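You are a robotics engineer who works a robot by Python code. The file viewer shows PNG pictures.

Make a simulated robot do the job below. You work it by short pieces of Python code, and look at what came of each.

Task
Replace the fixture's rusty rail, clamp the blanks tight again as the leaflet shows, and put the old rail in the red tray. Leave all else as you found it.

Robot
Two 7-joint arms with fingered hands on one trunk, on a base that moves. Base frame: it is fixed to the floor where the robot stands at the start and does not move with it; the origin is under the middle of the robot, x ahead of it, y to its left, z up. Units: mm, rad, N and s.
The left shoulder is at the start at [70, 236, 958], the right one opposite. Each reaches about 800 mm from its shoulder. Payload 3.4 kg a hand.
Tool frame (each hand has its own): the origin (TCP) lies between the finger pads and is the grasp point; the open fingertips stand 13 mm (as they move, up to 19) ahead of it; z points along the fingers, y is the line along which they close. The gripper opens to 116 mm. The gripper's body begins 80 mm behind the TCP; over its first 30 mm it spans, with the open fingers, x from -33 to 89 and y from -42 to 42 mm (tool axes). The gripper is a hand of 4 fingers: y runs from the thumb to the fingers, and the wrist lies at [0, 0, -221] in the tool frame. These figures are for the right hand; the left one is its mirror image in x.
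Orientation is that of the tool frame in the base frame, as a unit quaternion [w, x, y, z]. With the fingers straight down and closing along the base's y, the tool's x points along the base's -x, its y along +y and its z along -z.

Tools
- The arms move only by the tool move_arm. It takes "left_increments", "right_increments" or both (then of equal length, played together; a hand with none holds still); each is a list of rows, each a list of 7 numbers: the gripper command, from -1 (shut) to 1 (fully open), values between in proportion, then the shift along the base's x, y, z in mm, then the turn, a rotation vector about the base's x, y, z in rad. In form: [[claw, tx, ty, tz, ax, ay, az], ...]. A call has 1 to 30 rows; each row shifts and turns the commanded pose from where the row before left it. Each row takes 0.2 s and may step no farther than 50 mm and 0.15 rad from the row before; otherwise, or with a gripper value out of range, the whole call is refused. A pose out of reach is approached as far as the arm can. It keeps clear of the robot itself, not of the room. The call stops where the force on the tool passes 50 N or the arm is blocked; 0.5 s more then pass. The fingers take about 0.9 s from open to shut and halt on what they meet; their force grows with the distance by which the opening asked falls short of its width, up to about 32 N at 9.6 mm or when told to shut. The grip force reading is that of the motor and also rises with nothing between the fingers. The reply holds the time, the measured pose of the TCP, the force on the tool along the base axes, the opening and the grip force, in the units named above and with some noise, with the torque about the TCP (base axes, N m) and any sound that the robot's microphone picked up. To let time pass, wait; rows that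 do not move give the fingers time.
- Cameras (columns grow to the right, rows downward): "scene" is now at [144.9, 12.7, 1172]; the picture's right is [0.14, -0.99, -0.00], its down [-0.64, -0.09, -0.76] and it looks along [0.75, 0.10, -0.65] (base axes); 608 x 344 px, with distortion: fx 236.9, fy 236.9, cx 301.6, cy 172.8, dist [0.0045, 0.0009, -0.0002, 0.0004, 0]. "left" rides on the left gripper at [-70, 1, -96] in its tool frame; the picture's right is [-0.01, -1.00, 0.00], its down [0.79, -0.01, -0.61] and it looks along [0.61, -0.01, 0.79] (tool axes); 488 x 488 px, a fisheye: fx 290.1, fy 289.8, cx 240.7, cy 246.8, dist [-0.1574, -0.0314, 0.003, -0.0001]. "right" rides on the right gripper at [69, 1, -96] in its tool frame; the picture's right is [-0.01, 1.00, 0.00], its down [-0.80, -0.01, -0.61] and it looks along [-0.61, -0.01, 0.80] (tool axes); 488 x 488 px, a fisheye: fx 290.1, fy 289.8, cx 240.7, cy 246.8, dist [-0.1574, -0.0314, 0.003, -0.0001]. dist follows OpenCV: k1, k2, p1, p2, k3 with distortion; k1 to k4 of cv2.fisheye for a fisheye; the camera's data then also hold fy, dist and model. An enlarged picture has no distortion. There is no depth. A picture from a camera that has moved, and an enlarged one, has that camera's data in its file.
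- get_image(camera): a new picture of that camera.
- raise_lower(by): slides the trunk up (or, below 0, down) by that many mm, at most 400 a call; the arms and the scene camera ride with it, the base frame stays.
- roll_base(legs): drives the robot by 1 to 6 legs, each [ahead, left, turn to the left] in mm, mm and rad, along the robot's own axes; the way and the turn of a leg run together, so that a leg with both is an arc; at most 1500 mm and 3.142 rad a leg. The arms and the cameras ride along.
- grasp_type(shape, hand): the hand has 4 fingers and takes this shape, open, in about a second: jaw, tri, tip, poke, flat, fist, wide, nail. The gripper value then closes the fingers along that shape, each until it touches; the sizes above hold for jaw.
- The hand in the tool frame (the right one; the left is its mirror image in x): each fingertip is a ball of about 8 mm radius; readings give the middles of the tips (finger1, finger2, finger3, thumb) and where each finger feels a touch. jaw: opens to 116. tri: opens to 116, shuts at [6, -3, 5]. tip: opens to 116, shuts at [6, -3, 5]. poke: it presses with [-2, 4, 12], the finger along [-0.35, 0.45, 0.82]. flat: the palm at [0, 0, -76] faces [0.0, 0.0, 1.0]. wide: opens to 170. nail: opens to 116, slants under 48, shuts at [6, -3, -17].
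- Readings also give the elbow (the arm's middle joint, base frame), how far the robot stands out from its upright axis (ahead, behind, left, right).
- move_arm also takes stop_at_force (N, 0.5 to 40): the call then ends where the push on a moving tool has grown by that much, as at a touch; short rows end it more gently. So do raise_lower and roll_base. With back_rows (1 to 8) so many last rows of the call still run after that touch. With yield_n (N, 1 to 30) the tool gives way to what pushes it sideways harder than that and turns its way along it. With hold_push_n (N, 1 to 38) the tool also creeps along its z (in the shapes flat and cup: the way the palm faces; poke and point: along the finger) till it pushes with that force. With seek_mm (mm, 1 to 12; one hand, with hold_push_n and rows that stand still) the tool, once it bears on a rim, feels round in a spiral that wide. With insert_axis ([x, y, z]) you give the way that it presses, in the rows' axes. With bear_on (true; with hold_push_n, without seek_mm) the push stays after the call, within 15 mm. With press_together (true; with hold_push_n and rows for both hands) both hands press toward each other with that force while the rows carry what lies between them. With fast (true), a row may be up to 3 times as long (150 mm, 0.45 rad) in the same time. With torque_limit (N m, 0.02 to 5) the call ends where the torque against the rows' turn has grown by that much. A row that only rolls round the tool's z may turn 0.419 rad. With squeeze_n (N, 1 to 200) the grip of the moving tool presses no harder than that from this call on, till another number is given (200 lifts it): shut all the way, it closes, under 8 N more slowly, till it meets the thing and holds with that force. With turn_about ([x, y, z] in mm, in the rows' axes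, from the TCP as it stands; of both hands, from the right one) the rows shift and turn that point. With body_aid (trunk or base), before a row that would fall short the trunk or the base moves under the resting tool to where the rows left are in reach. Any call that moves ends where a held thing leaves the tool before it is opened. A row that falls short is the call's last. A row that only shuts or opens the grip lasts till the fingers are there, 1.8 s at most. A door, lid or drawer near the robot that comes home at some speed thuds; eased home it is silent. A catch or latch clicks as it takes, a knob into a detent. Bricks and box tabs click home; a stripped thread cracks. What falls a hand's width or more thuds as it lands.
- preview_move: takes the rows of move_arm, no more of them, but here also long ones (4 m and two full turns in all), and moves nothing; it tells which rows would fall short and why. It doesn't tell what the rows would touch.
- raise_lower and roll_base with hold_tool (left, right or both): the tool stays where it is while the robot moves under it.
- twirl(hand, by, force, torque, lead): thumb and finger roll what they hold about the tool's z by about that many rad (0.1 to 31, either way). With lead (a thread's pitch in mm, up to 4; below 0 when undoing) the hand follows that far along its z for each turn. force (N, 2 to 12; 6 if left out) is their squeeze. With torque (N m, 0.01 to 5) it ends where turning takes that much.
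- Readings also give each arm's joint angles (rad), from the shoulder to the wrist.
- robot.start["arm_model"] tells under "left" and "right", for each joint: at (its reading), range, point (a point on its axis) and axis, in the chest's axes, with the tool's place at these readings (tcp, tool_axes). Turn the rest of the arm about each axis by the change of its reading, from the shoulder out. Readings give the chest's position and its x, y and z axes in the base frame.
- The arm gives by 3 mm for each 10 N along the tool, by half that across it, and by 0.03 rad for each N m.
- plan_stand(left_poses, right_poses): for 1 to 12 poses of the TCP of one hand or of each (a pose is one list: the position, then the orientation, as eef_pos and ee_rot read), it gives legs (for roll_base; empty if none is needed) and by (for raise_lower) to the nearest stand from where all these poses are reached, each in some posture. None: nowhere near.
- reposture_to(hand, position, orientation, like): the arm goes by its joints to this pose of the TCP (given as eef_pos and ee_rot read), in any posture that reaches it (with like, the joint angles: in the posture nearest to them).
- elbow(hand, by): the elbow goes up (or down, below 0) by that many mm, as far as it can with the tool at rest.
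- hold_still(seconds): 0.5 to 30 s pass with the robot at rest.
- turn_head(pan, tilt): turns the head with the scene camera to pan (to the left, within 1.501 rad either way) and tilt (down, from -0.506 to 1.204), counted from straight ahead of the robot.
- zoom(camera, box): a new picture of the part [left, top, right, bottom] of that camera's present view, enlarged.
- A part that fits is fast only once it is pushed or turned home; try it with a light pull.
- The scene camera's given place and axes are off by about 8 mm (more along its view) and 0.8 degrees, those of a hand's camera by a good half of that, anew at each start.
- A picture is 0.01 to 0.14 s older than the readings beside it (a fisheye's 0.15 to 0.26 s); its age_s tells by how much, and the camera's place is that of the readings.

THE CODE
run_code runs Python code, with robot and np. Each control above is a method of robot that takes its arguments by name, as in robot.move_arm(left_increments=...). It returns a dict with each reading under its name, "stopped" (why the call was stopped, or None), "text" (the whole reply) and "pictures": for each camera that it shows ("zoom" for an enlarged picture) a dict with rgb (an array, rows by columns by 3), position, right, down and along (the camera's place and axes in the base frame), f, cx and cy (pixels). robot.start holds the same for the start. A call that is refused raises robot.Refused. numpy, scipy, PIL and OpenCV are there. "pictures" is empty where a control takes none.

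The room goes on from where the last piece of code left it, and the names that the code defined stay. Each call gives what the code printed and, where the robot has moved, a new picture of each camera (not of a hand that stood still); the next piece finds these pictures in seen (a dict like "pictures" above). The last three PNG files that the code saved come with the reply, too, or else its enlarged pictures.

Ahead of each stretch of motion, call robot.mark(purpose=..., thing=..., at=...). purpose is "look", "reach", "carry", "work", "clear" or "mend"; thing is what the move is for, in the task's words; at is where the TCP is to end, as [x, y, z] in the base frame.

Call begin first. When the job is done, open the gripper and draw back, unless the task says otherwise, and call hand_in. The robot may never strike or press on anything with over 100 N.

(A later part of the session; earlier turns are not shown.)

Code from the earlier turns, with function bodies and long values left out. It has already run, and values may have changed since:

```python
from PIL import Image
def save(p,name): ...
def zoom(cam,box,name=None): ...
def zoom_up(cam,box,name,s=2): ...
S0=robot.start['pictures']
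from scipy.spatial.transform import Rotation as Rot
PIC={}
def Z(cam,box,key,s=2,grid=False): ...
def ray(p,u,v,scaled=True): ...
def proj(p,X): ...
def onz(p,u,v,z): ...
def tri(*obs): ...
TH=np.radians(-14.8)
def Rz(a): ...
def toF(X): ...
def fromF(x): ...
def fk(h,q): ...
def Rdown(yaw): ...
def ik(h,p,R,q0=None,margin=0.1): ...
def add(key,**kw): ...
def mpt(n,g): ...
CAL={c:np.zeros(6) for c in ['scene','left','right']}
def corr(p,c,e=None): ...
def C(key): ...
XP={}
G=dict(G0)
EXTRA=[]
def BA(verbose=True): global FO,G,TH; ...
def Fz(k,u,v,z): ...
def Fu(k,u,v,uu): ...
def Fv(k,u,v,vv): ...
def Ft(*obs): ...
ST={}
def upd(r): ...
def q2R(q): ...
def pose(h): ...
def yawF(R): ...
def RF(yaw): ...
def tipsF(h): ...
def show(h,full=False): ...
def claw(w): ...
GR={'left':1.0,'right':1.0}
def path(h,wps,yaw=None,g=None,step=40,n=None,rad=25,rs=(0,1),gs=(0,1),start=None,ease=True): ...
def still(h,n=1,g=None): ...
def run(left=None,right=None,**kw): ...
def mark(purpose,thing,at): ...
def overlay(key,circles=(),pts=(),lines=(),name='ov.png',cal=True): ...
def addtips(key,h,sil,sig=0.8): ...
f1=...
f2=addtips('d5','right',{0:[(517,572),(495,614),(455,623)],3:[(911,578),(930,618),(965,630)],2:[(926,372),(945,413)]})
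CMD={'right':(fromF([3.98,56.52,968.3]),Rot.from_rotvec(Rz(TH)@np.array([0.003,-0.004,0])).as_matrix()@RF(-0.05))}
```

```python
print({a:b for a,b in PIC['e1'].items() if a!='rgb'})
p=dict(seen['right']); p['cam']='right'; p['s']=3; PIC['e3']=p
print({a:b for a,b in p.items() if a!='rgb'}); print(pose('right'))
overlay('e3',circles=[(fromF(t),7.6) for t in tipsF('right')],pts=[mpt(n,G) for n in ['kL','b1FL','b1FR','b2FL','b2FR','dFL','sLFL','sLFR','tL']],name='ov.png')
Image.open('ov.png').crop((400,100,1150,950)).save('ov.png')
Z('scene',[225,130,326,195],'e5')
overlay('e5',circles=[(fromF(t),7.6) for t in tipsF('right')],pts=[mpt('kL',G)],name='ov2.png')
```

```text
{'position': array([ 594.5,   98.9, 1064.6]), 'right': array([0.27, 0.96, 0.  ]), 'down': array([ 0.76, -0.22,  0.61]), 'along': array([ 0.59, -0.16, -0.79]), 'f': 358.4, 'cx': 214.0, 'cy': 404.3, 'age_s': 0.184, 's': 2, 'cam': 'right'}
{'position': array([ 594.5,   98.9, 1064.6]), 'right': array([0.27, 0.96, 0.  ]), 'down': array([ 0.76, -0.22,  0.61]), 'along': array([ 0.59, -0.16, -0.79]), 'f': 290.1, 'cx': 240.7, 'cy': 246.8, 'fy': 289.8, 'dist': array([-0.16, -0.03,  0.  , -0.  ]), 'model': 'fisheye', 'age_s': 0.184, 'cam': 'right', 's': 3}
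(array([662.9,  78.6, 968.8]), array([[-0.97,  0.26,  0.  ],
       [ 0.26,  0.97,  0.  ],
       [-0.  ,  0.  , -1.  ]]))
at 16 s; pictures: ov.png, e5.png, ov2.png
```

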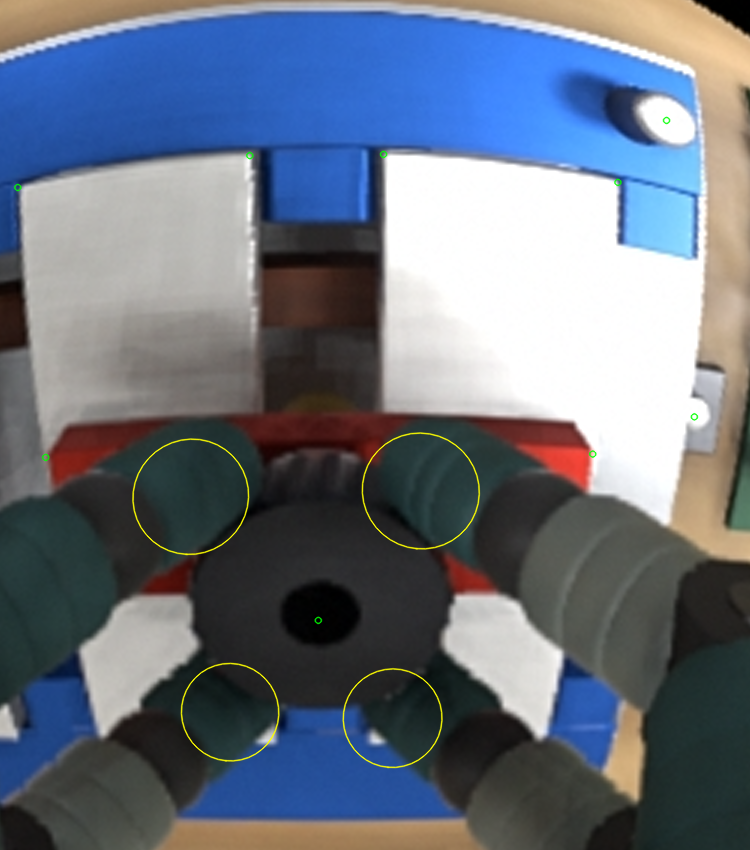

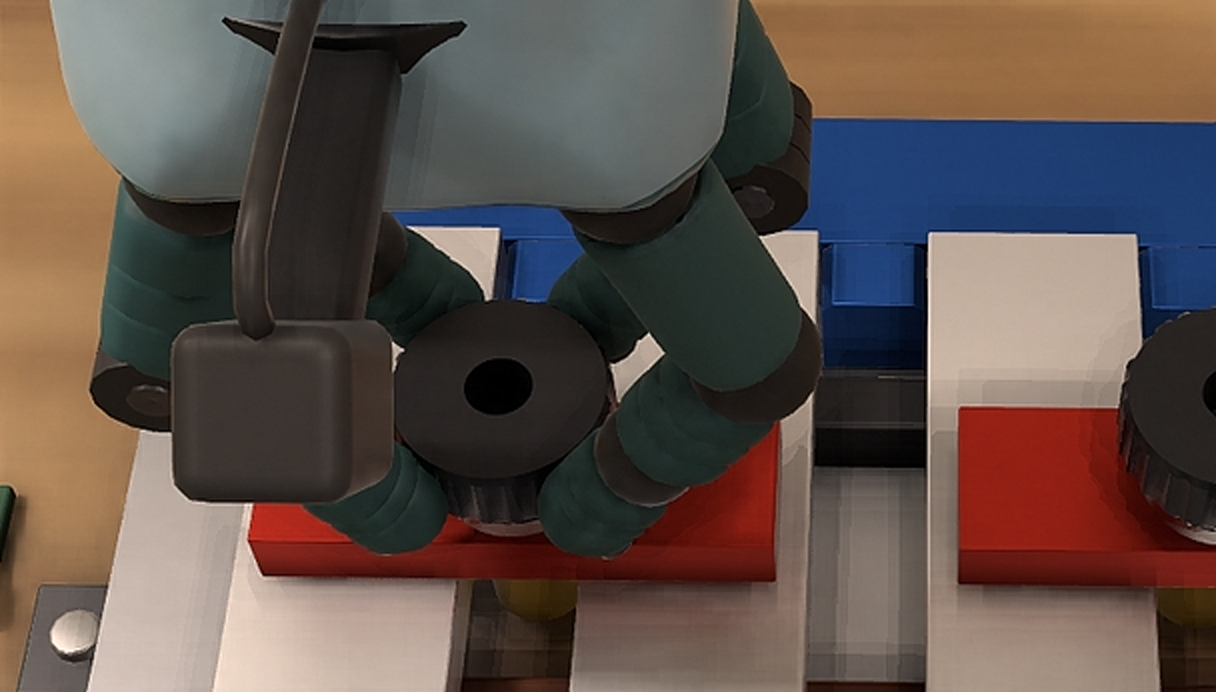

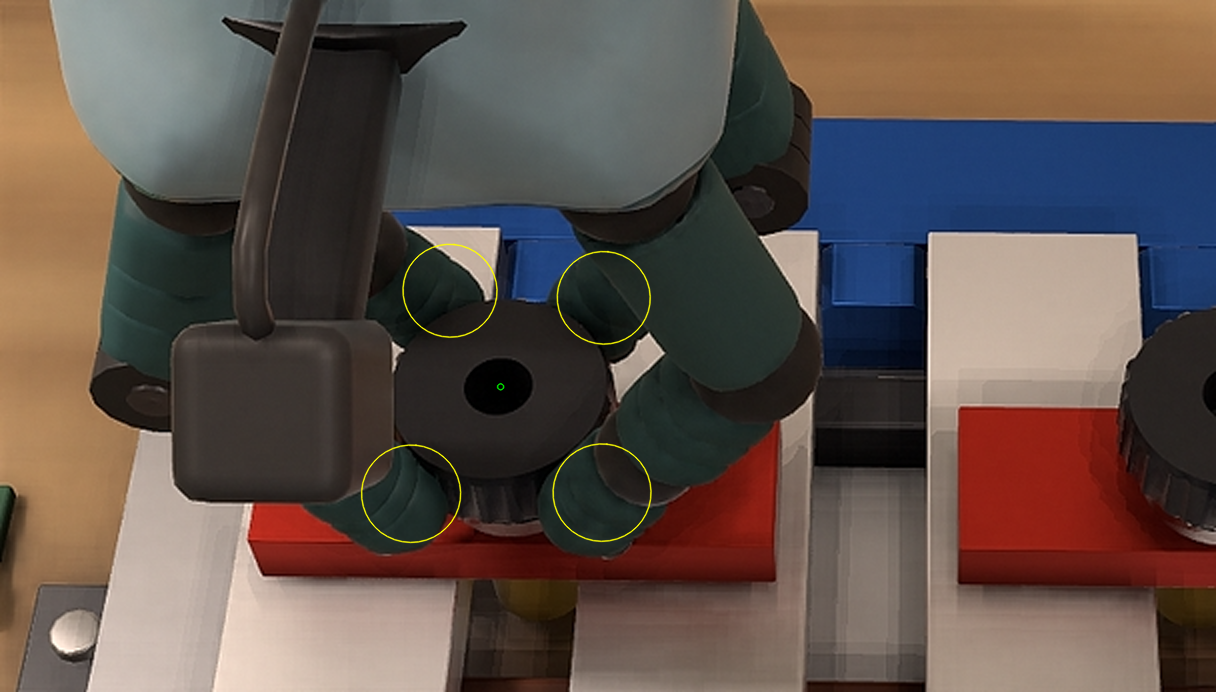

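```python
r=robot.preview_move(right_increments=still('right',1)); print(r.keys(), r['text'])
upd(robot.hold_still(seconds=0.5)); show('right',True); print(pose('right')[0], ST['chest position'])
def campose(h,p=None):
    if p is None: p=robot.get_image(camera=h)['pictures'][h]
    return p
p=campose('right'); P,R=pose('right'); print(p['position'],R.T@(p['position']-P))
P0=np.array(robot.start['right_eef_pos']); print(q2R(robot.start['right_ee_rot']).T@(S0['right']['position']-P0))
```

```text
dict_keys(['stopped', 'text', 'every row is in reach', 'right fingertips at the last pose, as now bent (base frame)', 'pictures']) every row is in reach
right fingertips at the last pose, as now bent (base frame): [[647.0, 99.0, 964.0], [684.0, 87.0, 965.0], [677.0, 62.0, 964.0], [640.0, 70.0, 965.0]]
right t 16.3 F [  3.74  56.61 968.9 ] yaw -0.10 tilt(mrad) [1. 4.] force [ 0.05 -0.19 -0.5 ] tq [0.03 0.03 0.  ] w 13.5 gf 7.0 stop None
  tips [[19.5, 14.8, 4.3], [-19.1, 12.7, 3.6], [-19.1, -13.1, 4.3], [19.0, -15.0, 4.0]] q [2.37, 0.023, -2.019, 1.747, 2.367, -1.143, -0.208]
   ['left_mean force: [0.31, 0.36, -0.11]', 'right_mean force: [0.03, 0.7, 0.27]', 'right_touch: [[14.8, 10.6, 4.9], [-14.2, 8.9, 4.4], [-13.6, -8.7, 3.8], [14.9, -10.6, 4.3]]']
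[663.   78.7 968.9] [307.1, 112.1, 1108.0]
[ 594.6   98.9 1064.7] [ 71.16   2.   -95.9 ]
[ 70.3    1.15 -95.5 ]
at 16 s; pictures: scene
```

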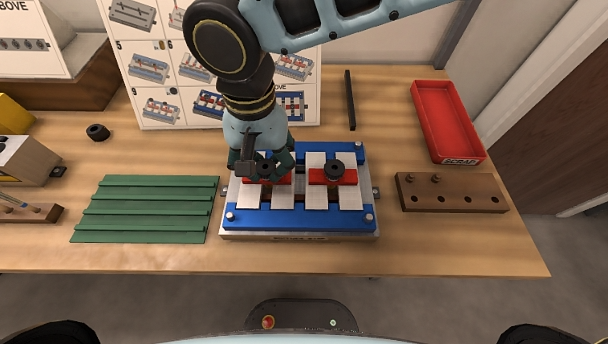

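```python
def axes(p):
    A=np.array([p['right'],p['down'],p['along']]).T; U,_,Vt=np.linalg.svd(A); return U@Vt
AN={}; CN={'right':np.array([69.3,1,-96.]),'left':np.array([-69.7,1,-96.])}
for h in ['left','right']:
    AN[h]=q2R(robot.start[h+'_ee_rot']).T@axes(S0[h]); print(h,(AN[h]*1000).T)
print((pose('right')[1].T@axes(p)*1000).T)
AN['right']=Rot.from_matrix([AN['right'],pose('right')[1].T@axes(p)]).mean().as_matrix()
def toolfrom(h,p):
    R=axes(p)@AN[h].T; return np.array(p['position'])-R@CN[h],R
def true(h): return toolfrom(h,robot.get_image(camera=h)['pictures'][h])
def addtips(key,h,sil,hp,tips,sig=0.6):
    p,R=toolfrom(h,hp); T=[p+R@np.array(t) for t in tips]
    def fn(g,cal,xp):
        c=corr(PIC[key],cal[PIC[key]['cam']]); out=[]
        for i,uvs in sil.items():
            for uv in uvs:
                o,d=ray(c,*uv); w=T[i]-o; out.append((np.linalg.norm(w-d*(w@d))-7.6)/sig)
        return np.array(out)
    EXTRA.append(fn); return fn
EXTRA[:]=[EXTRA[-1]]
t1=[[19.0,36.6,5.5],[-19.3,35.5,5.0],[-19.2,-36.0,5.4],[18.8,-35.5,5.0]]; t2=ST['right_fingertips']
fs=[addtips('d1','right',{3:[(168,275),(140,210),(85,192)],0:[(759,270),(785,212),(845,191)],2:[(220,567),(200,520),(160,503)],1:[(709,565),(730,518),(770,503)]},PIC['d1'],t1),
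addtips('d5','right',{0:[(517,572),(495,614),(455,623)],3:[(911,578),(930,618),(965,630)],2:[(926,372),(945,413)]},PIC['d1'],t1),
addtips('e1','right',{3:[(378,665),(362,632),(325,618)],0:[(477,665),(492,632),(530,618)]},PIC['e1'],t2),
addtips('e5','right',{0:[(446,508),(428,545),(392,554)],3:[(540,510),(558,545),(595,557)]},PIC['e1'],t2)]
add('e1',kL=(428,787),b1FL=(743,319),b1FR=(491,321),b2FL=(359,321),b2FR=(107,323),dFL=(851,174),sLFL=(670,640),sLFR=(186,642))
add('e2',kL=(406,324),kR=(806,328),dBR=(941,192),dFL=(202,602),dFR=(1006,610),tL=(177,457),tR=(1040,468))
BA(); print([f(G,CAL,XP) for f in fs])
def showT(h):
    p,R=true(h); t=Rz(-TH)@R[:,2]; print(h,'TRUE',toF(p),'yaw %.2f'%((yawF(R)+180)%360-180),'tilt',(t[:2]*1000).round(0)); return toF(p)
showT('right'); show('right')
```

```text
left [[  -9.53 -999.95    0.45]
 [ 794.58   -7.85 -607.11]
 [ 607.09   -5.42  794.62]]
right [[  -5.98  999.98    3.16]
 [-795.46   -2.85 -605.99]
 [-605.97   -6.14  795.46]]
[[  -8.2   999.97   -0.41]
 [-795.05   -6.77 -606.51]
 [-606.49   -4.65  795.08]]
{'ox': (645.2, 0.46), 'oy': (24.36, 0.24), 'th': (-15.07, 0.08), 'zt': (880.35, 0.74), 'bu': (96.82, 0.16), 'bv': (135.04, 0.17), 'zb': (909.62, 0.67), 'du': (75.37, 0.11), 'dv': (111.99, 0.14), 'zd': (943.19, 0.66), 'cu': (90.49, 0.21), 'cv': (124.87, 0.2), 'zc': (929.61, 0.68), 'lu': (59.89, 0.07), 'w': (18.97, 0.05), 'p': (58.0, 0.04), 'zk': (934.31, 0.65), 'su': (13.82, 0.08), 'sv': (42.71, 0.08), 'zs': (946.39, 0.66), 'zn': (971.57, 0.66), 'tv': (147.48, 0.19), 'ztab': (888.13, 0.71)}
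scene [ 2.39 -3.59 -0.99 -1.25 -0.82 -4.74] [0.63 0.63 0.81 1.58 1.5  1.32]
left [-0.06  4.58 -0.65  2.73 -5.18  2.75] [0.89 1.7  1.25 3.27 2.12 1.92]
right [-0.1   0.97  1.11  3.    0.2  -5.53] [0.25 0.26 0.74 1.35 1.21 1.23]
x_h1 [ -20.06 -215.3   897.79]
x_h2 [ -20.25 -265.25  897.69]
x_h3 [ -20.2  -315.31  898.01]
x_h4 [ -20.06 -365.29  898.01]
x_peg1 [  22.1  -214.11  909.92]
x_peg2 [  22.82 -264.36  909.92]
rms 0.9531158746452845 [('b2', 'b1BL', array([-3.1, -0.2])), ('a1', 'sLFL', array([-0.7, -5.9])), ('a1', 'sRFR', array([-0.7,  5.1]))]
[array([-0.84, -0.14, -0.36,  0.37,  0.14, -0.89, -0.02,  0.35,  0.3 , -1.13,  0.3 ,  0.86]), array([ 0.77,  0.72,  0.11, -1.29, -0.07,  0.9 ,  0.02,  0.72]), array([ 0.08,  0.06, -0.1 , -0.82, -1.07, -1.05]), array([-0.41, -0.33, -0.61,  0.04, -0.01,  0.33])]
right TRUE [  1.23  58.2  968.82] yaw -0.17 tilt [2. 6.]
right t 16.3 F [  3.06  57.1  968.9 ] yaw -0.10 tilt(mrad) [1. 4.] force [ 0.05 -0.19 -0.5 ] tq [0.03 0.03 0.  ] w 13.5 gf 7.0 stop None
   ['left_mean force: [0.31, 0.36, -0.11]', 'right_mean force: [0.03, 0.7, 0.27]', 'right_touch: [[14.8, 10.6, 4.9], [-14.2, 8.9, 4.4], [-13.6, -8.7, 3.8], [14.9, -10.6, 4.3]]']
at 16 s; pictures: none, as the robot has not moved
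```

```python
mark('work','left clamp knob',[0,58,969])
run(right=still('right',1,-1),squeeze_n=30); show('right',True)
for i in range(6):
    run(right=[[-1,0,0,0,0,0,0.06]]); show('right')
    if i>=2 and abs(ST['right_torque'][2])<0.06: break
showT('right')
Z('right',[170,170,310,310],'f1')
```

```text
right t 17.0 F [  3.96  59.52 968.6 ] yaw 0.01 tilt(mrad) [1. 4.] force [ 1.62  0.13 -0.3 ] tq [0.01 0.17 0.13] w 12.2 gf 23.9 stop None
  tips [[19.3, 14.1, 5.7], [-19.4, 5.9, 3.2], [-19.2, -8.0, 3.4], [20.0, -13.6, 4.6]] q [2.368, 0.023, -2.019, 1.745, 2.367, -1.143, -0.209]
   ['left_mean force: [-0.21, -0.01, -0.25]', 'right_mean force: [-0.05, 0.28, -0.09]', 'right_touch: [[14.9, 10.7, 5.1], [-14.8, 5.0, 2.4], [-13.9, -6.3, 3.0], [17.1, -10.3, 3.2]]', "right joints allow a turn about the tool's z of: [3.491, -2.967]"]
right t 17.8 F [  3.92  58.89 968.  ] yaw 3.25 tilt(mrad) [-4. 10.] force [5.91 3.04 0.  ] tq [ 0.05  0.17 -0.08] w 12.1 gf 30.2 stop None
   ['right_touch: [[15.7, 11.0, 5.7], [-13.8, 1.6, 1.7], [-13.3, -2.8, 2.3], [18.4, -9.7, 3.5]]', "right joints allow a turn about the tool's z of: [3.491, -2.967]"]
right t 18.6 F [  3.9   58.99 968.  ] yaw 6.70 tilt(mrad) [1. 6.] force [4.87 3.07 0.4 ] tq [ 0.07  0.21 -0.09] w 12.1 gf 30.2 stop None
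   ['right_touch: [[15.9, 11.0, 5.1], [-13.7, 2.1, 2.0], [-13.8, -3.0, 1.9], [19.0, -10.1, 3.4]]', "right joints allow a turn about the tool's z of: [3.665, -2.967]"]
right t 19.4 F [  3.78  59.06 968.1 ] yaw 10.03 tilt(mrad) [2. 9.] force [4.91 3.7  0.3 ] tq [ 0.07  0.17 -0.12] w 12.3 gf 29.7 stop None
   ['right_touch: [[16.6, 10.7, 5.5], [-14.1, 2.2, 2.5], [-14.5, -3.2, 2.5], [16.6, -9.8, 3.0]]', "right joints allow a turn about the tool's z of: [3.665, -2.793]"]
right t 20.2 F [  3.65  59.13 968.1 ] yaw 13.35 tilt(mrad) [0. 6.] force [4.9  5.26 0.  ] tq [ 0.09  0.17 -0.13] w 12.2 gf 30.0 stop None
   ['right_touch: [[15.9, 12.0, 5.1], [-13.8, 3.1, 2.7], [-14.7, -2.4, 1.9], [17.2, -10.7, 2.4]]', "right joints allow a turn about the tool's z of: [3.665, -2.793]"]
right t 21.0 F [  3.6   59.32 968.2 ] yaw 16.79 tilt(mrad) [2. 9.] force [4.04 3.06 0.1 ] tq [ 0.05  0.18 -0.11] w 12.1 gf 30.6 stop None
   ['right_touch: [[15.9, 11.0, 4.4], [-13.5, 1.8, 1.6], [-14.6, -2.9, 1.5], [16.2, -9.9, 3.4]]', "right joints allow a turn about the tool's z of: [3.84, -2.793]"]
right t 21.8 F [  3.53  59.2  968.3 ] yaw 20.34 tilt(mrad) [2. 7.] force [4.37 4.91 0.7 ] tq [ 0.05  0.13 -0.06] w 12.1 gf 29.6 stop None
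   ['right_touch: [[16.0, 11.6, 4.3], [-14.3, 2.5, 2.6], [-14.2, -3.0, 2.5], [17.4, -10.7, 2.1]]', "right joints allow a turn about the tool's z of: [3.84, -2.618]"]
right TRUE [  2.81  59.71 969.23] yaw 20.27 tilt [3. 8.]
at 22 s; pictures: scene, right, f1.png
```

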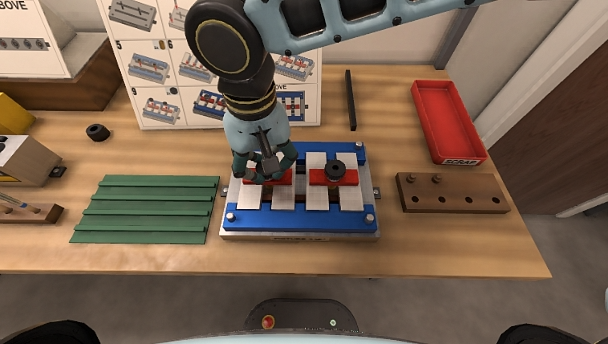

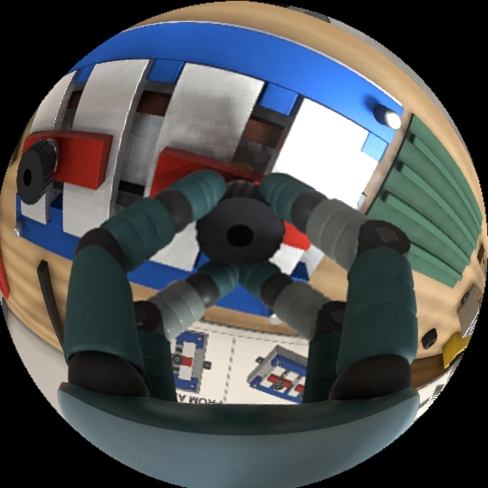

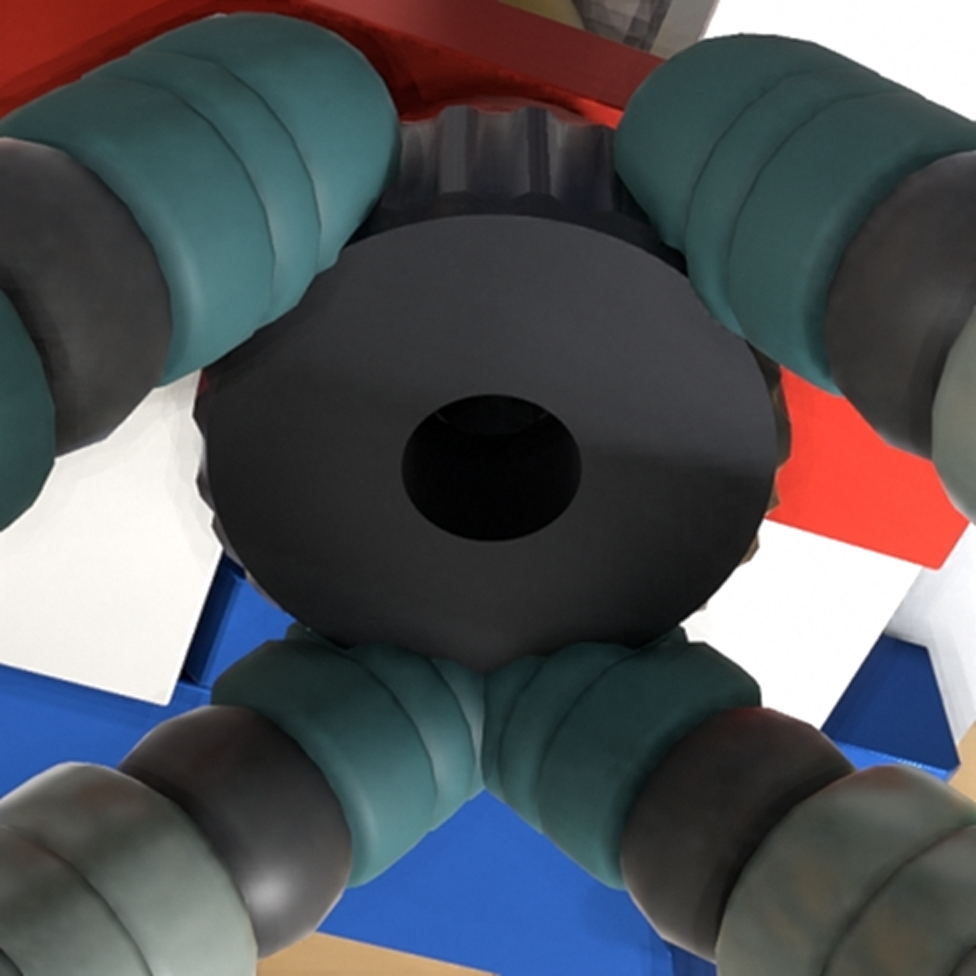

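```python
CMD['right']=(CMD['right'][0],Rz(0.36)@CMD['right'][1])
CMD['left']=(np.array([830.5,231.3,1253.8]),q2R(ST['left_ee_rot']))
_run=run
def run(left=None,right=None,**kw):
    r=_run(left=left,right=right,**kw)
    for h,rows in (('left',left),('right',right)):
        if not rows: continue
        if r['stopped'] is None and not any(k in kw for k in ('hold_push_n','yield_n','turn_about')):
            p,R=CMD[h]
            for w in rows: p=p+np.array(w[1:4]); R=Rot.from_rotvec(w[4:7]).as_matrix()@R
            CMD[h]=(p,R)
        else: CMD[h]=pose(h)
    return r
_path=path
def path(h,wps,**kw):
    kw.setdefault('start',CMD[h]); return _path(h,wps,**kw)
def endpose(h,rows,start=None):
    p,R=CMD[h] if start is None else start
    for w in rows: p=p+np.array(w[1:4]); R=Rot.from_rotvec(w[4:7]).as_matrix()@R
    return p,R
def roll(h,ang,g,dz=0,start=None,mx=0.41):
    R=(CMD[h] if start is None else start)[1]; n=int(np.ceil(abs(ang)/mx)); ax=-R[:,2]
    return [[g,0,0,dz/n,*map(float,ax*ang/n)] for _ in range(n)]
def cyaw(h): return (yawF(CMD[h][1])+180)%360-180
print(toF(CMD['right'][0]),cyaw('right'))
rows=still('right',1,claw(40)); GR['right']=claw(40)
rows+=path('right',[[0,58,969.6]],yaw=14,n=1)
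rows+=roll('right',np.radians(-186),claw(40),start=endpose('right',rows))
print(robot.preview_move(right_increments=rows)['text'])
run(right=rows); show('right',True); showT('right')
```

```text
[  3.3   57.02 968.3 ] 20.569454450516474
every row is in reach
right fingertips at the last pose, as now bent (base frame): [[676.0, 64.0, 966.0], [640.0, 81.0, 969.0], [641.0, 88.0, 969.0], [680.0, 92.0, 967.0]]
right t 25.8 F [ -1.39  57.87 970.8 ] yaw -172.27 tilt(mrad) [-4. -1.] force [0.1  0.03 1.4 ] tq [0.02 0.01 0.  ] w 39.8 gf 0.0 stop None
  tips [[17.9, 27.4, 4.1], [-19.6, 28.2, 4.9], [-19.2, -28.5, 5.0], [18.2, -28.7, 4.8]] q [2.48, -0.033, -2.1, 1.747, 2.519, -1.087, 2.709]
   ["right joints allow a turn about the tool's z of: [0.524, -5.934]"]
right TRUE [ -2.84  59.56 971.71] yaw -172.38 tilt [-4. -4.]
at 26 s; pictures: scene, right
```

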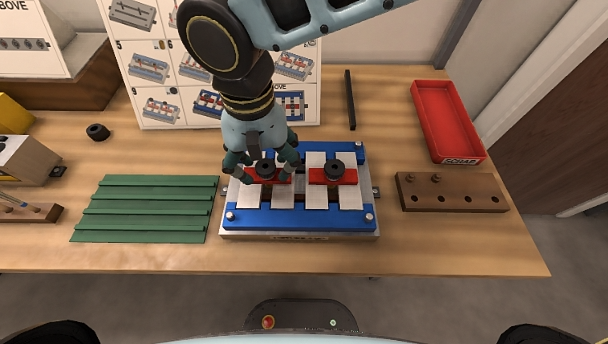

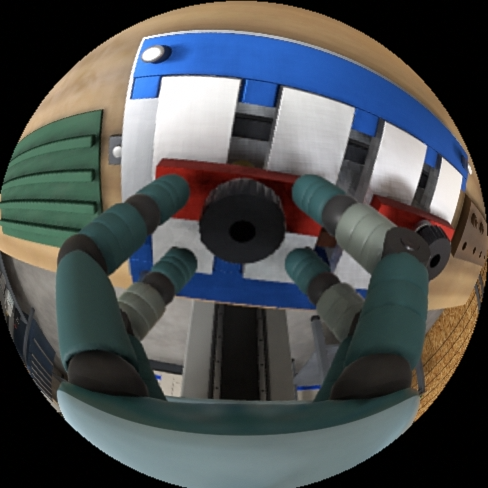

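```python
Z('right',[110,35,380,305],'g1'); 
overlay('g1',pts=[mpt(n,G) for n in ['kL','b1BL','b1BR','b2BL','b2BR','b3BL','dBL','sLBL','sLBR','tL']])
Z('scene',[225,130,326,195],'g2')
```

```text
at 26 s; pictures: g1.png, ov.png, g2.png
```

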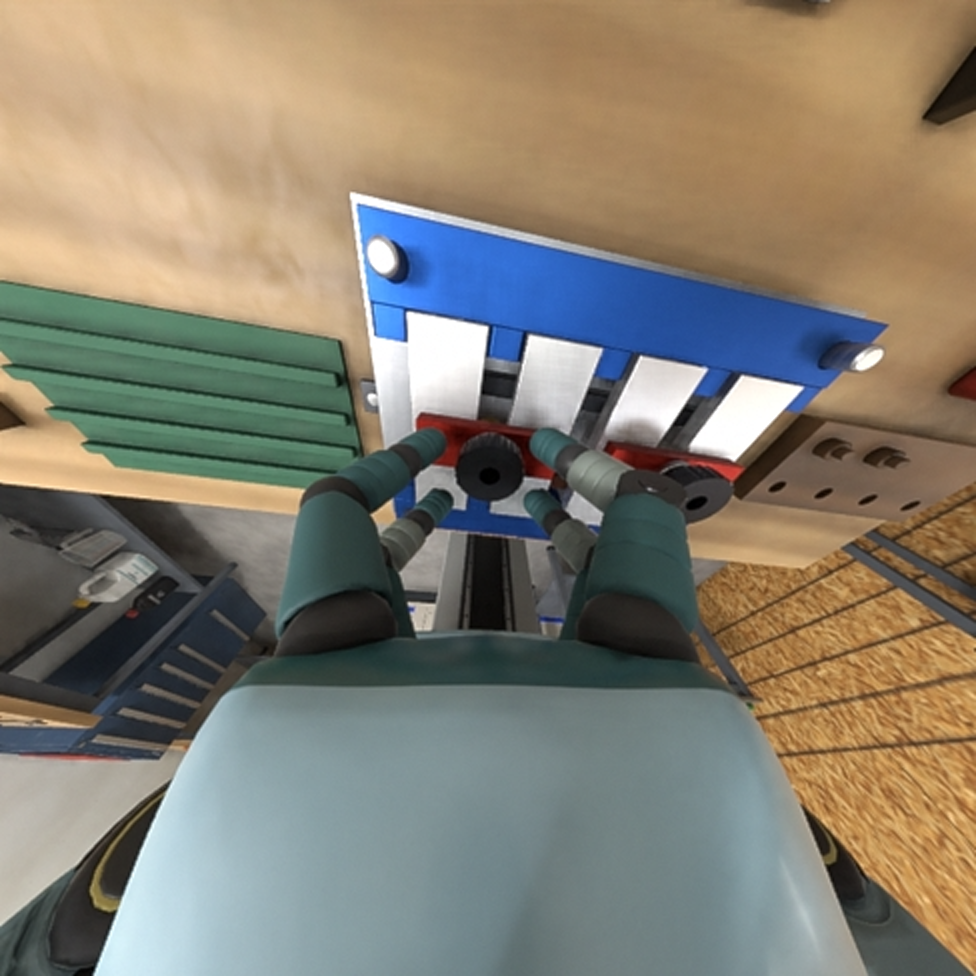

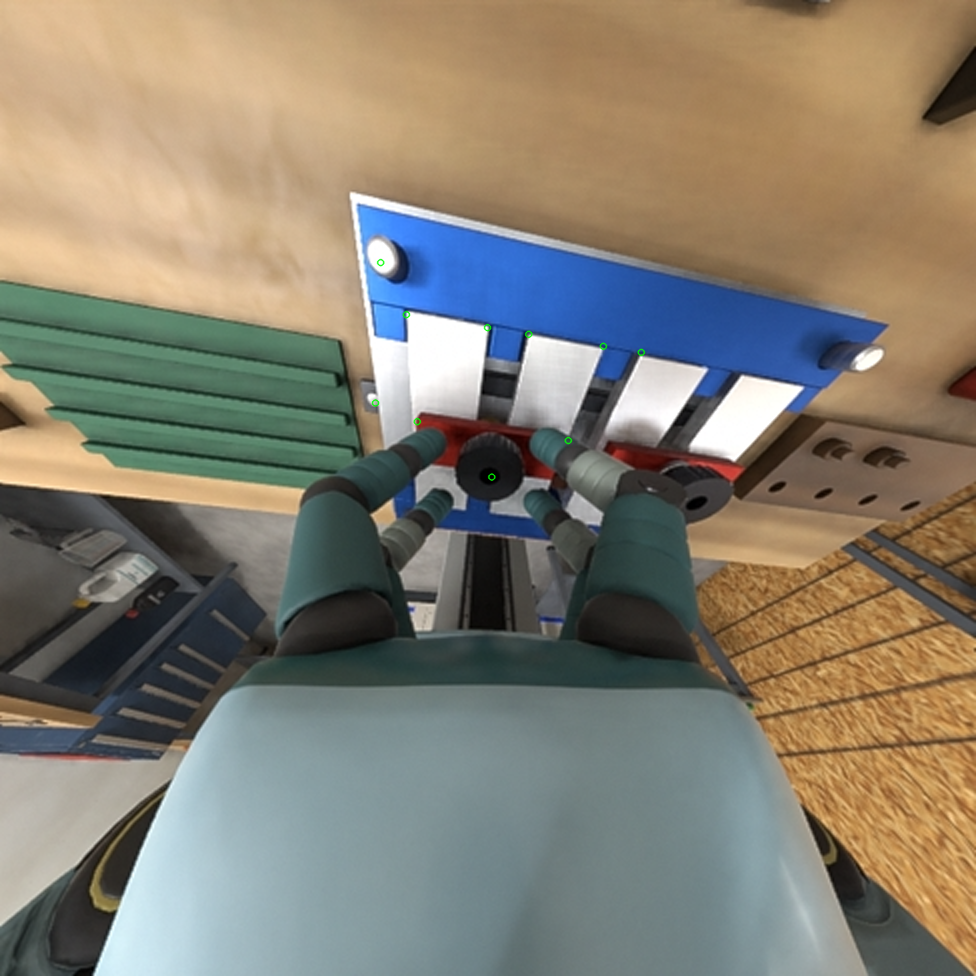

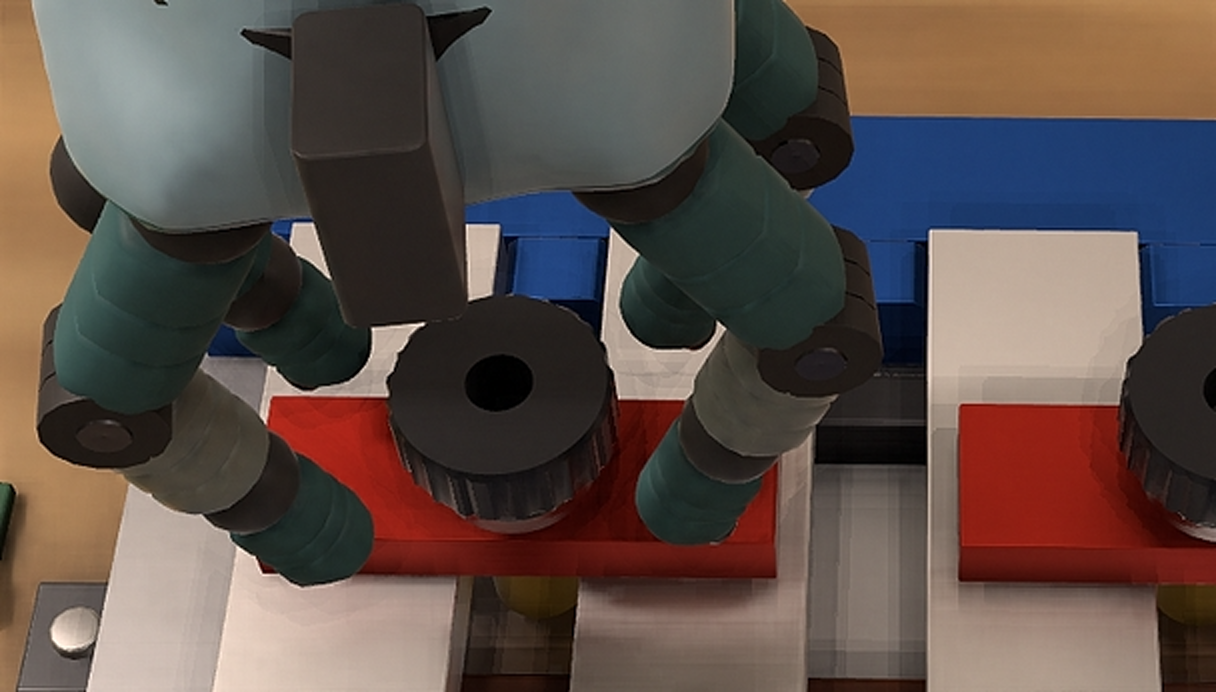

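```python
def nudge(h,target,g=None,n=1,gain=1.0):
    p,R=true(h); d=(fromF(target)-p)*gain
    return [[GR[h] if g is None else g,*map(float,d/n),0,0,0] for _ in range(n)]
rows=nudge('right',[0,58,969.7],gain=0.8)+still('right',1,-1)
run(right=rows,squeeze_n=10); show('right',True); showT('right')
try:
    run(right=roll('right',2.8,-1,dz=0.7))
except robot.Refused as e:
    print('refused',e); run(right=roll('right',2.8,-1)+[[-1,0,0,0.7,0,0,0]])
show('right',True); showT('right')
```

```text
right t 27.5 F [ -0.96  57.78 970.4 ] yaw -172.04 tilt(mrad) [-3. -7.] force [-1.09 -0.19 -0.1 ] tq [0.01 0.01 0.  ] w 18.0 gf 6.3 stop None
  tips [[19.0, 15.3, 5.5], [-18.5, 13.3, 4.4], [-18.9, -15.0, 5.0], [18.1, -17.0, 4.3]] q [2.475, -0.033, -2.105, 1.744, 2.513, -1.087, 2.702]
   ['right_touch: [[12.8, 11.5, 5.0], [-13.5, 10.5, 3.1], [-13.8, -10.8, 5.2], [14.7, -12.0, 4.0]]', "right joints allow a turn about the tool's z of: [0.524, -5.934]"]
right TRUE [  0.39  57.8  970.51] yaw -172.16 tilt [-4. -4.]
right t 29.5 F [  1.14  57.31 969.7 ] yaw -11.42 tilt(mrad) [2. 2.] force [ 2.7   0.73 -0.6 ] tq [ 0.01 -0.03 -0.04] w 16.6 gf 10.6 stop None
  tips [[19.0, 14.7, 4.1], [-18.7, 11.5, 3.5], [-19.1, -12.2, 3.7], [19.1, -14.9, 2.8]] q [2.049, 0.126, -1.737, 1.749, 2.021, -1.398, 0.18]
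   ['right_touch: [[13.8, 11.4, 4.2], [-13.5, 10.0, 3.4], [-13.8, -8.8, 3.8], [14.8, -11.5, 3.2]]', "right joints allow a turn about the tool's z of: [3.316, -3.142]"]
right TRUE [  0.86  56.7  969.66] yaw -11.58 tilt [3. 1.]
at 29 s; pictures: scene, right
```

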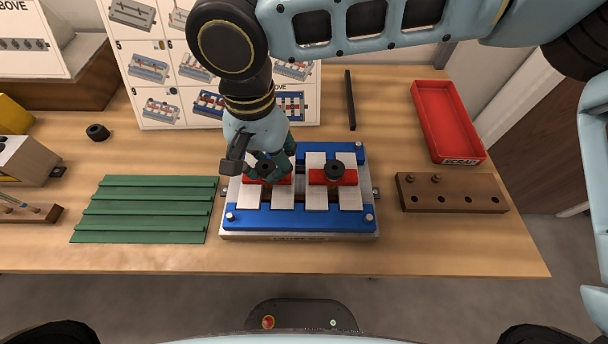

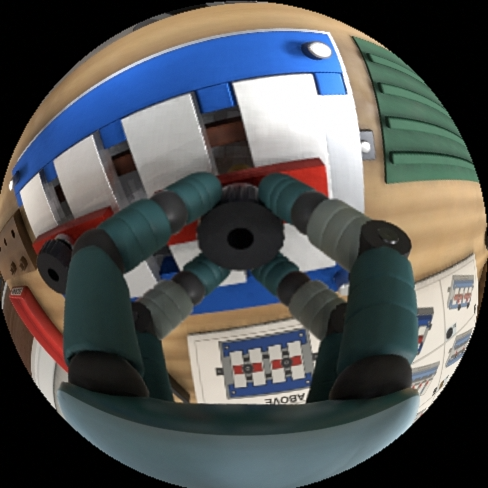

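```python
run(right=roll('right',2.8,-1,dz=0.7)); show('right',True); showT('right')
Z('scene',[225,130,326,195],'g3')
print(Fu('e5',498,386,0),Fu('g2',499,383,0))
```

```text
right t 31.4 F [ -0.78  59.07 969.9 ] yaw 149.02 tilt(mrad) [-6.  1.] force [-3.6   1.83 -2.3 ] tq [ 0.03 -0.02 -0.05] w 16.4 gf 9.2 stop None
  tips [[19.3, 13.8, 3.2], [-19.1, 12.0, 3.5], [-19.1, -12.2, 3.7], [18.7, -14.8, 4.5]] q [1.805, 0.136, -1.517, 1.74, 1.817, -1.613, -2.55]
   ['right_touch: [[14.4, 11.7, 2.9], [-14.0, 10.5, 2.6], [-14.5, -9.1, 4.3], [15.5, -10.5, 4.5]]', "right joints allow a turn about the tool's z of: [6.109, -0.349]"]
right TRUE [ -0.85  58.76 971.31] yaw 148.92 tilt [-7. -0.]
[  0.    58.21 971.74] [  0.    58.03 971.82]
at 31 s; pictures: scene, right, g3.png
```

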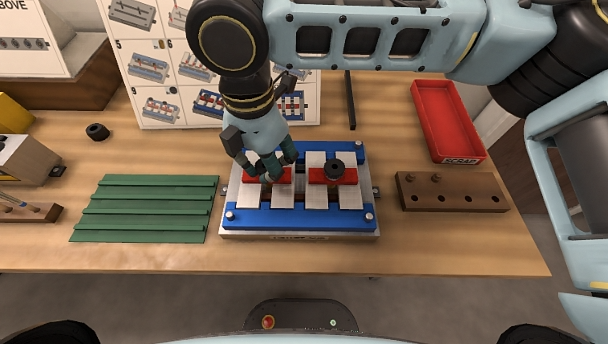

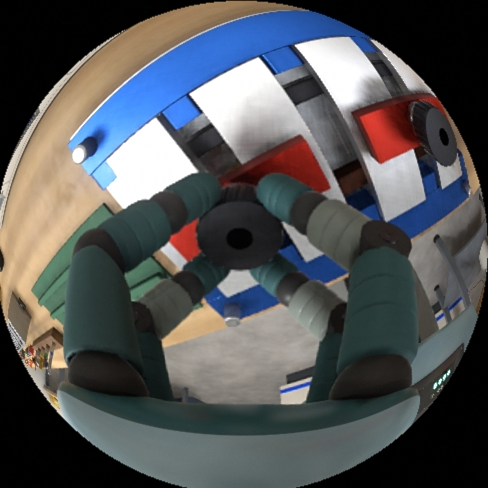

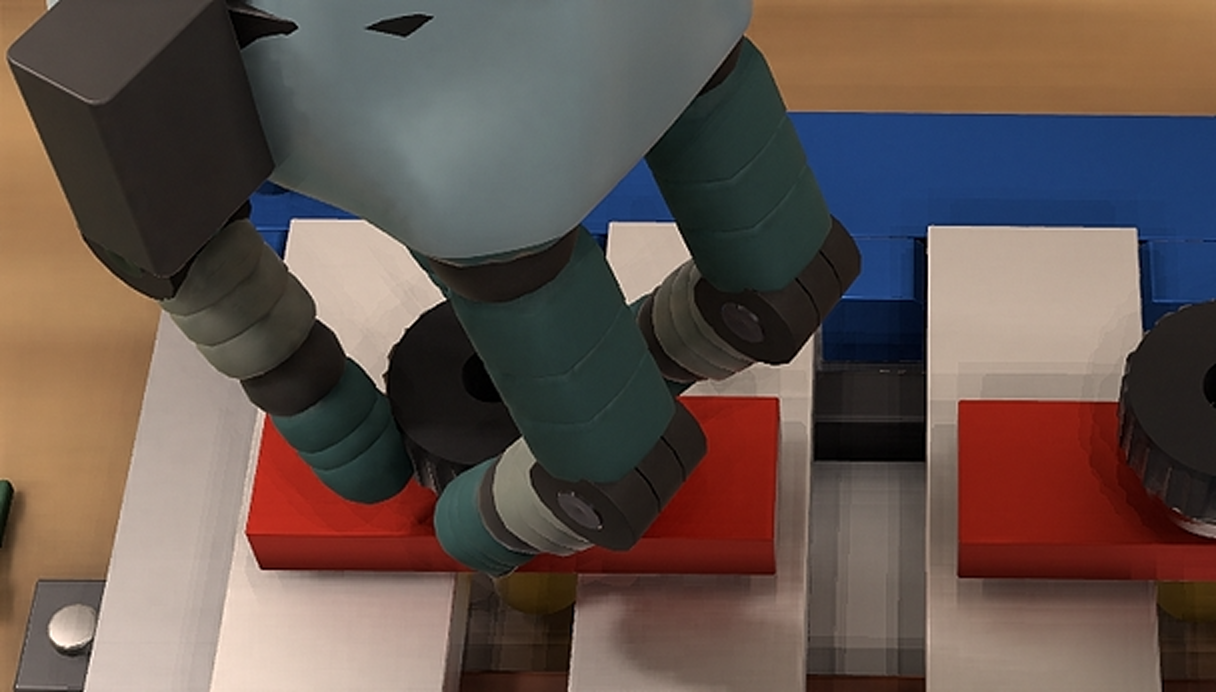

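```python
rows=still('right',1,claw(40)); GR['right']=claw(40)
rows+=roll('right',np.radians(-172-cyaw('right')),claw(40),start=endpose('right',rows))
run(right=rows); show('right',True); showT('right')
Z('scene',[225,130,326,195],'g4'); Z('right',[170,160,310,300],'g5')
```

```text
right t 36.2 F [  1.44  58.12 969.6 ] yaw -172.04 tilt(mrad) [-5. -3.] force [-0.29 -0.08 -0.4 ] tq [-0.02 -0.01 -0.01] w 40.8 gf 0.1 stop None
  tips [[18.8, 27.5, 5.2], [-19.0, 27.9, 4.6], [-19.1, -28.5, 5.6], [19.8, -28.1, 5.5]] q [2.468, -0.028, -2.098, 1.744, 2.505, -1.094, 2.705]
   ["right joints allow a turn about the tool's z of: [0.524, -5.934]"]
right TRUE [  0.83  56.55 969.94] yaw -172.07 tilt [-6. -5.]
at 36 s; pictures: scene, right, g4.png, g5.png
```

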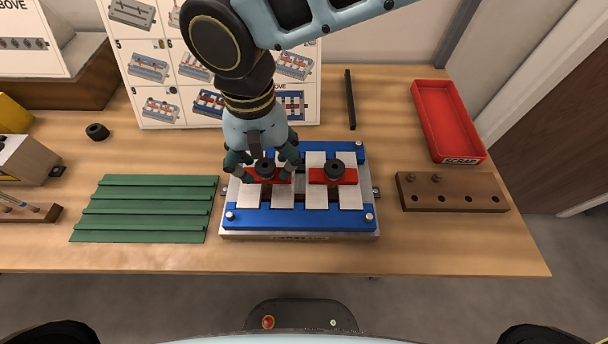

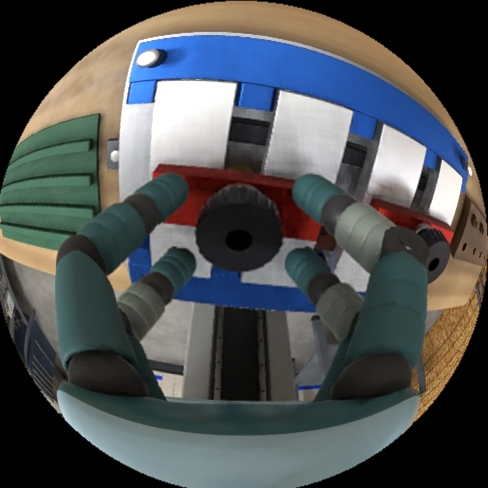

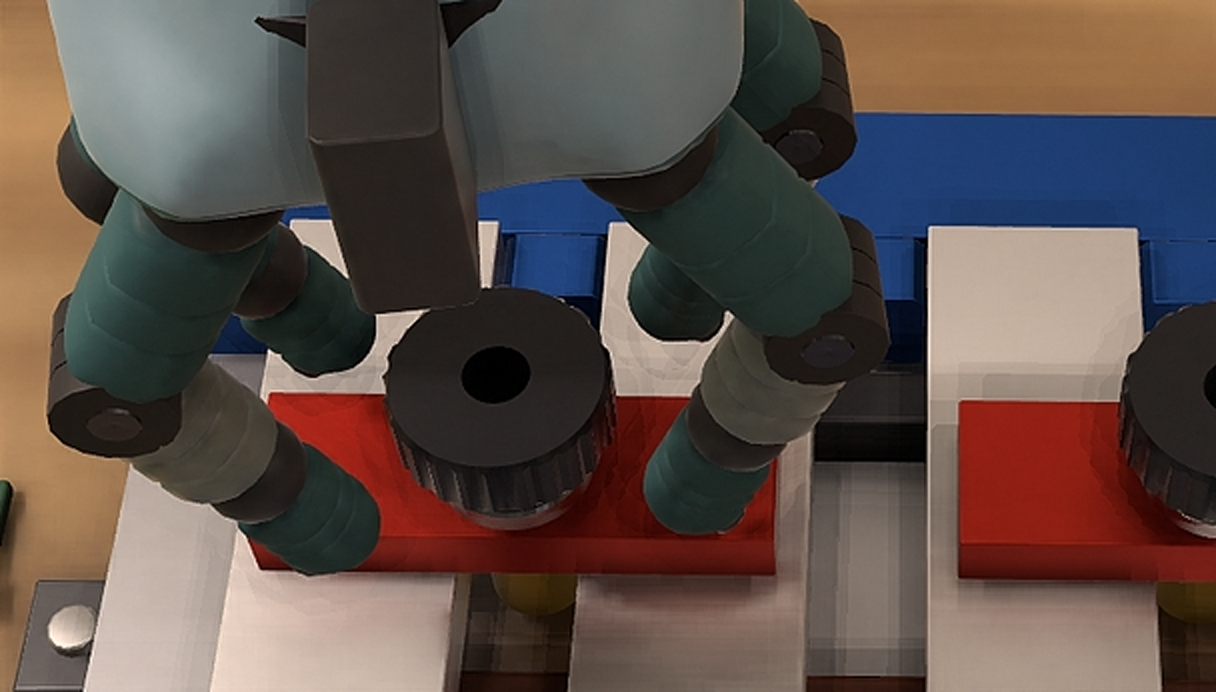

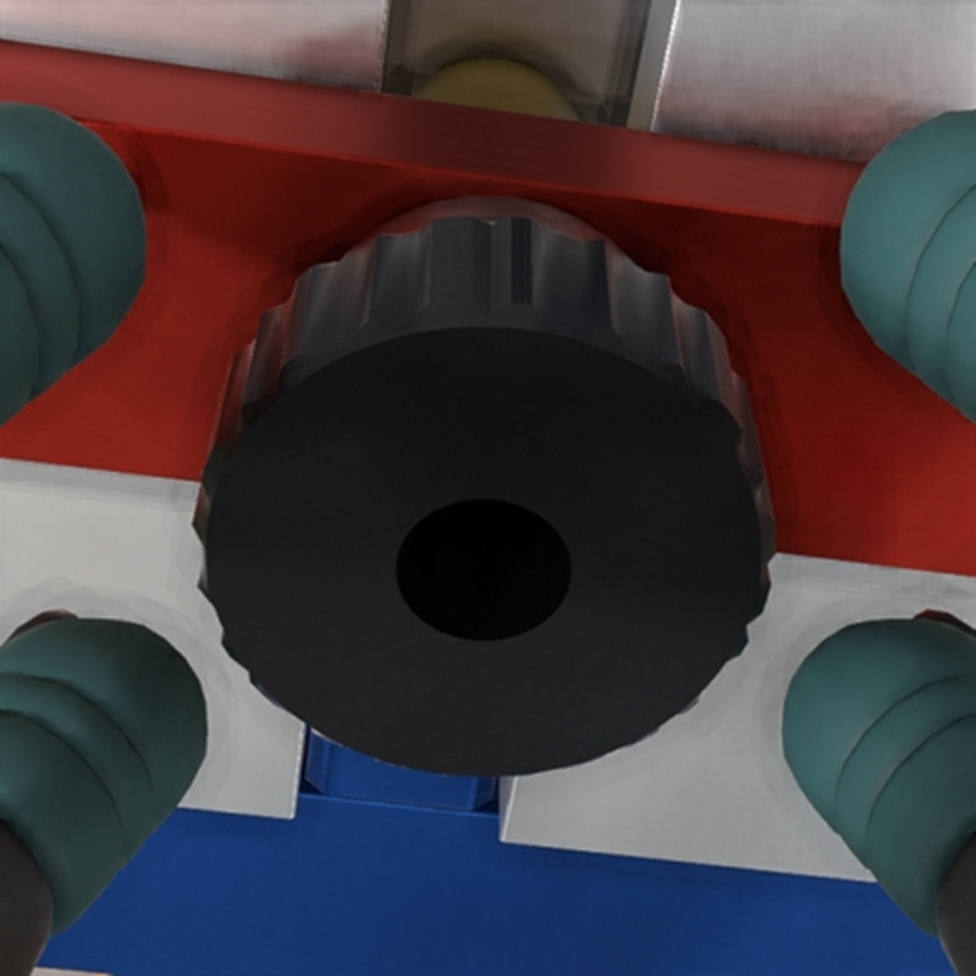

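```python
print(Fu('g4',496,374.5,0))
def meanF(h):
    return Rz(-TH)@np.array(ST.get(h+'_mean force',ST[h+'_ft_force']))
def upd(r):
    for k in list(ST):
        if 'mean' in k or 'touch' in k: del ST[k]
    ST.update({k:v for k,v in r.items() if k not in('pictures',)}); return r
def brief(h):
    p,R=true(h); print(h,'t',ST['time_s'],'true',toF(p),'read',toF(pose(h)[0]),'yaw %.1f'%((yawF(R)+180)%360-180),'F',meanF(h),'tq',Rz(-TH)@np.array(ST[h+'_torque']),'w',ST[h+'_grip_width'],'gf',ST[h+'_grip_force'],ST['stopped'],[l for l in ST['text'].split('\n') if 'sound' in l.lower() or 'heard' in l.lower()])
def unscrew_stroke(v,ztop,dz=3.2):
    rows=nudge('right',[0,v,ztop-2],gain=0.7)+still('right',1,-1)
    rows+=roll('right',5.6,-1,dz=dz)+still('right',2,-1)
    run(right=rows,squeeze_n=10); brief('right')
    return meanF('right')[2]
def windback(to=-172,dz=0):
    rows=still('right',1,claw(40)); GR['right']=claw(40)
    rows+=roll('right',np.radians(to-cyaw('right')),claw(40),start=endpose('right',rows),dz=dz)
    run(right=rows)
zt=973.1; nst=1
for i in range(3):
    f=unscrew_stroke(58,zt); nst+=1; zt+=1.34
    if f>-1.5: print('maybe free'); break
    windback(dz=-1.5); brief('right')
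Z('scene',[225,130,326,195],'g4')
```

```text
[  0.    58.11 973.18]
right t 40.7 true [  0.87  59.14 972.58] read [  0.38  58.97 973.  ] yaw 148.5 F [ 0.31 -0.96 -3.19] tq [-0.05 -0.02 -0.04] w 14.3 gf 9.9 None []
right t 45.0 true [ -1.24  58.85 972.49] read [ -0.07  58.33 971.9 ] yaw -172.1 F [-0.79 -0.52 -0.1 ] tq [-0.   -0.03 -0.01] w 40.5 gf 0.0 None []
right t 49.6 true [  0.18  59.3  973.66] read [ -0.23  59.33 975.1 ] yaw 148.8 F [-3.51 -0.23 -0.32] tq [ 0.01  0.03 -0.03] w 15.1 gf 10.3 None []
maybe free
at 50 s; pictures: scene, right, g4.png
```

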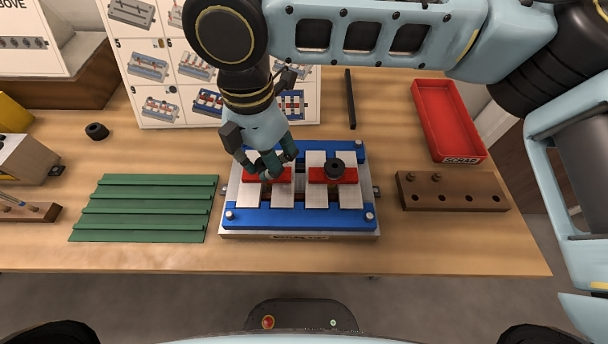

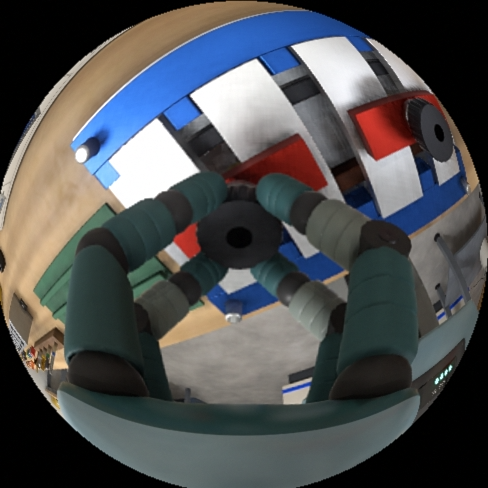

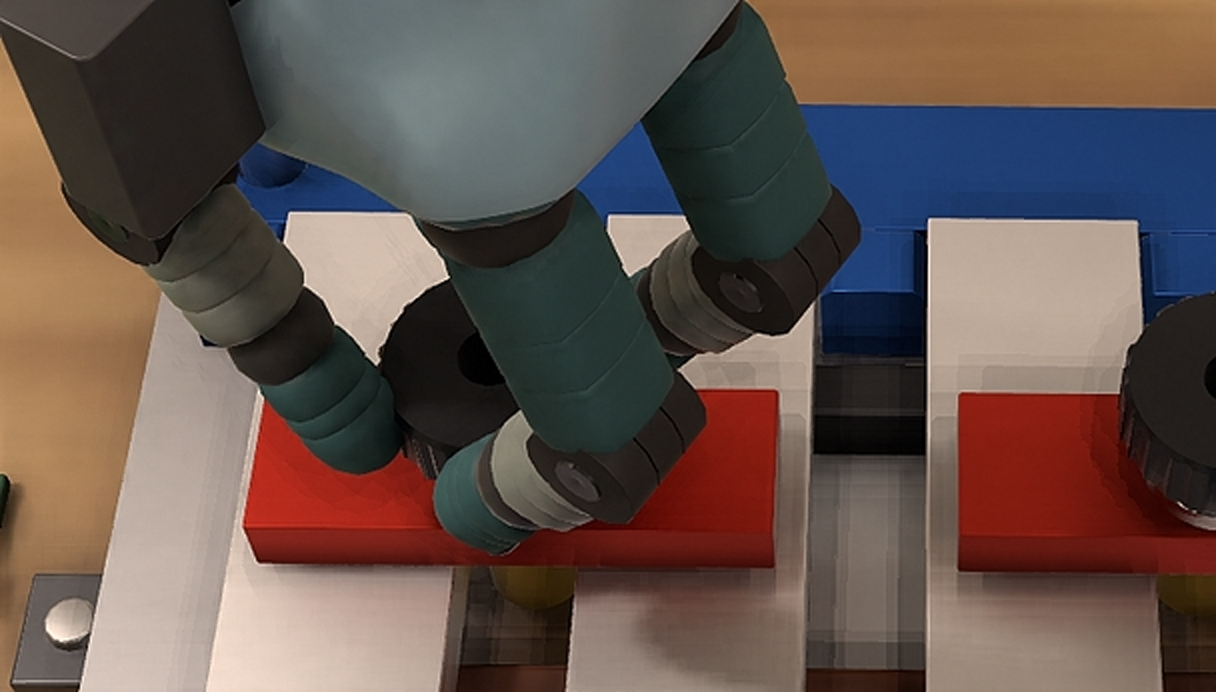

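```python
run(right=[[-1,0,0,1.5,0,0,0]]*3+still('right',2,-1),stop_at_force=4); brief('right'); print(ST['right_fingertips'],ST['chest position'])
Z('scene',[225,130,326,195],'g4')
```

```text
right t 50.7 true [  0.09  59.01 973.57] read [ -0.37  59.08 975.  ] yaw 148.7 F [-2.97 -0.49  0.3 ] tq [ 0.02 -0.   -0.02] w 15.4 gf 10.2 stopped in row 3 (right hand): the force on the tool changed by as much as was asked; the commanded pose now lies on the row's line, as far along as the tool got []
[[18.8, 13.6, 2.5], [-19.2, 12.3, 4.1], [-20.1, -12.5, 3.7], [19.5, -13.3, 2.9]] [305.7, 111.3, 1104.8]
at 51 s; pictures: scene, g4.png
```

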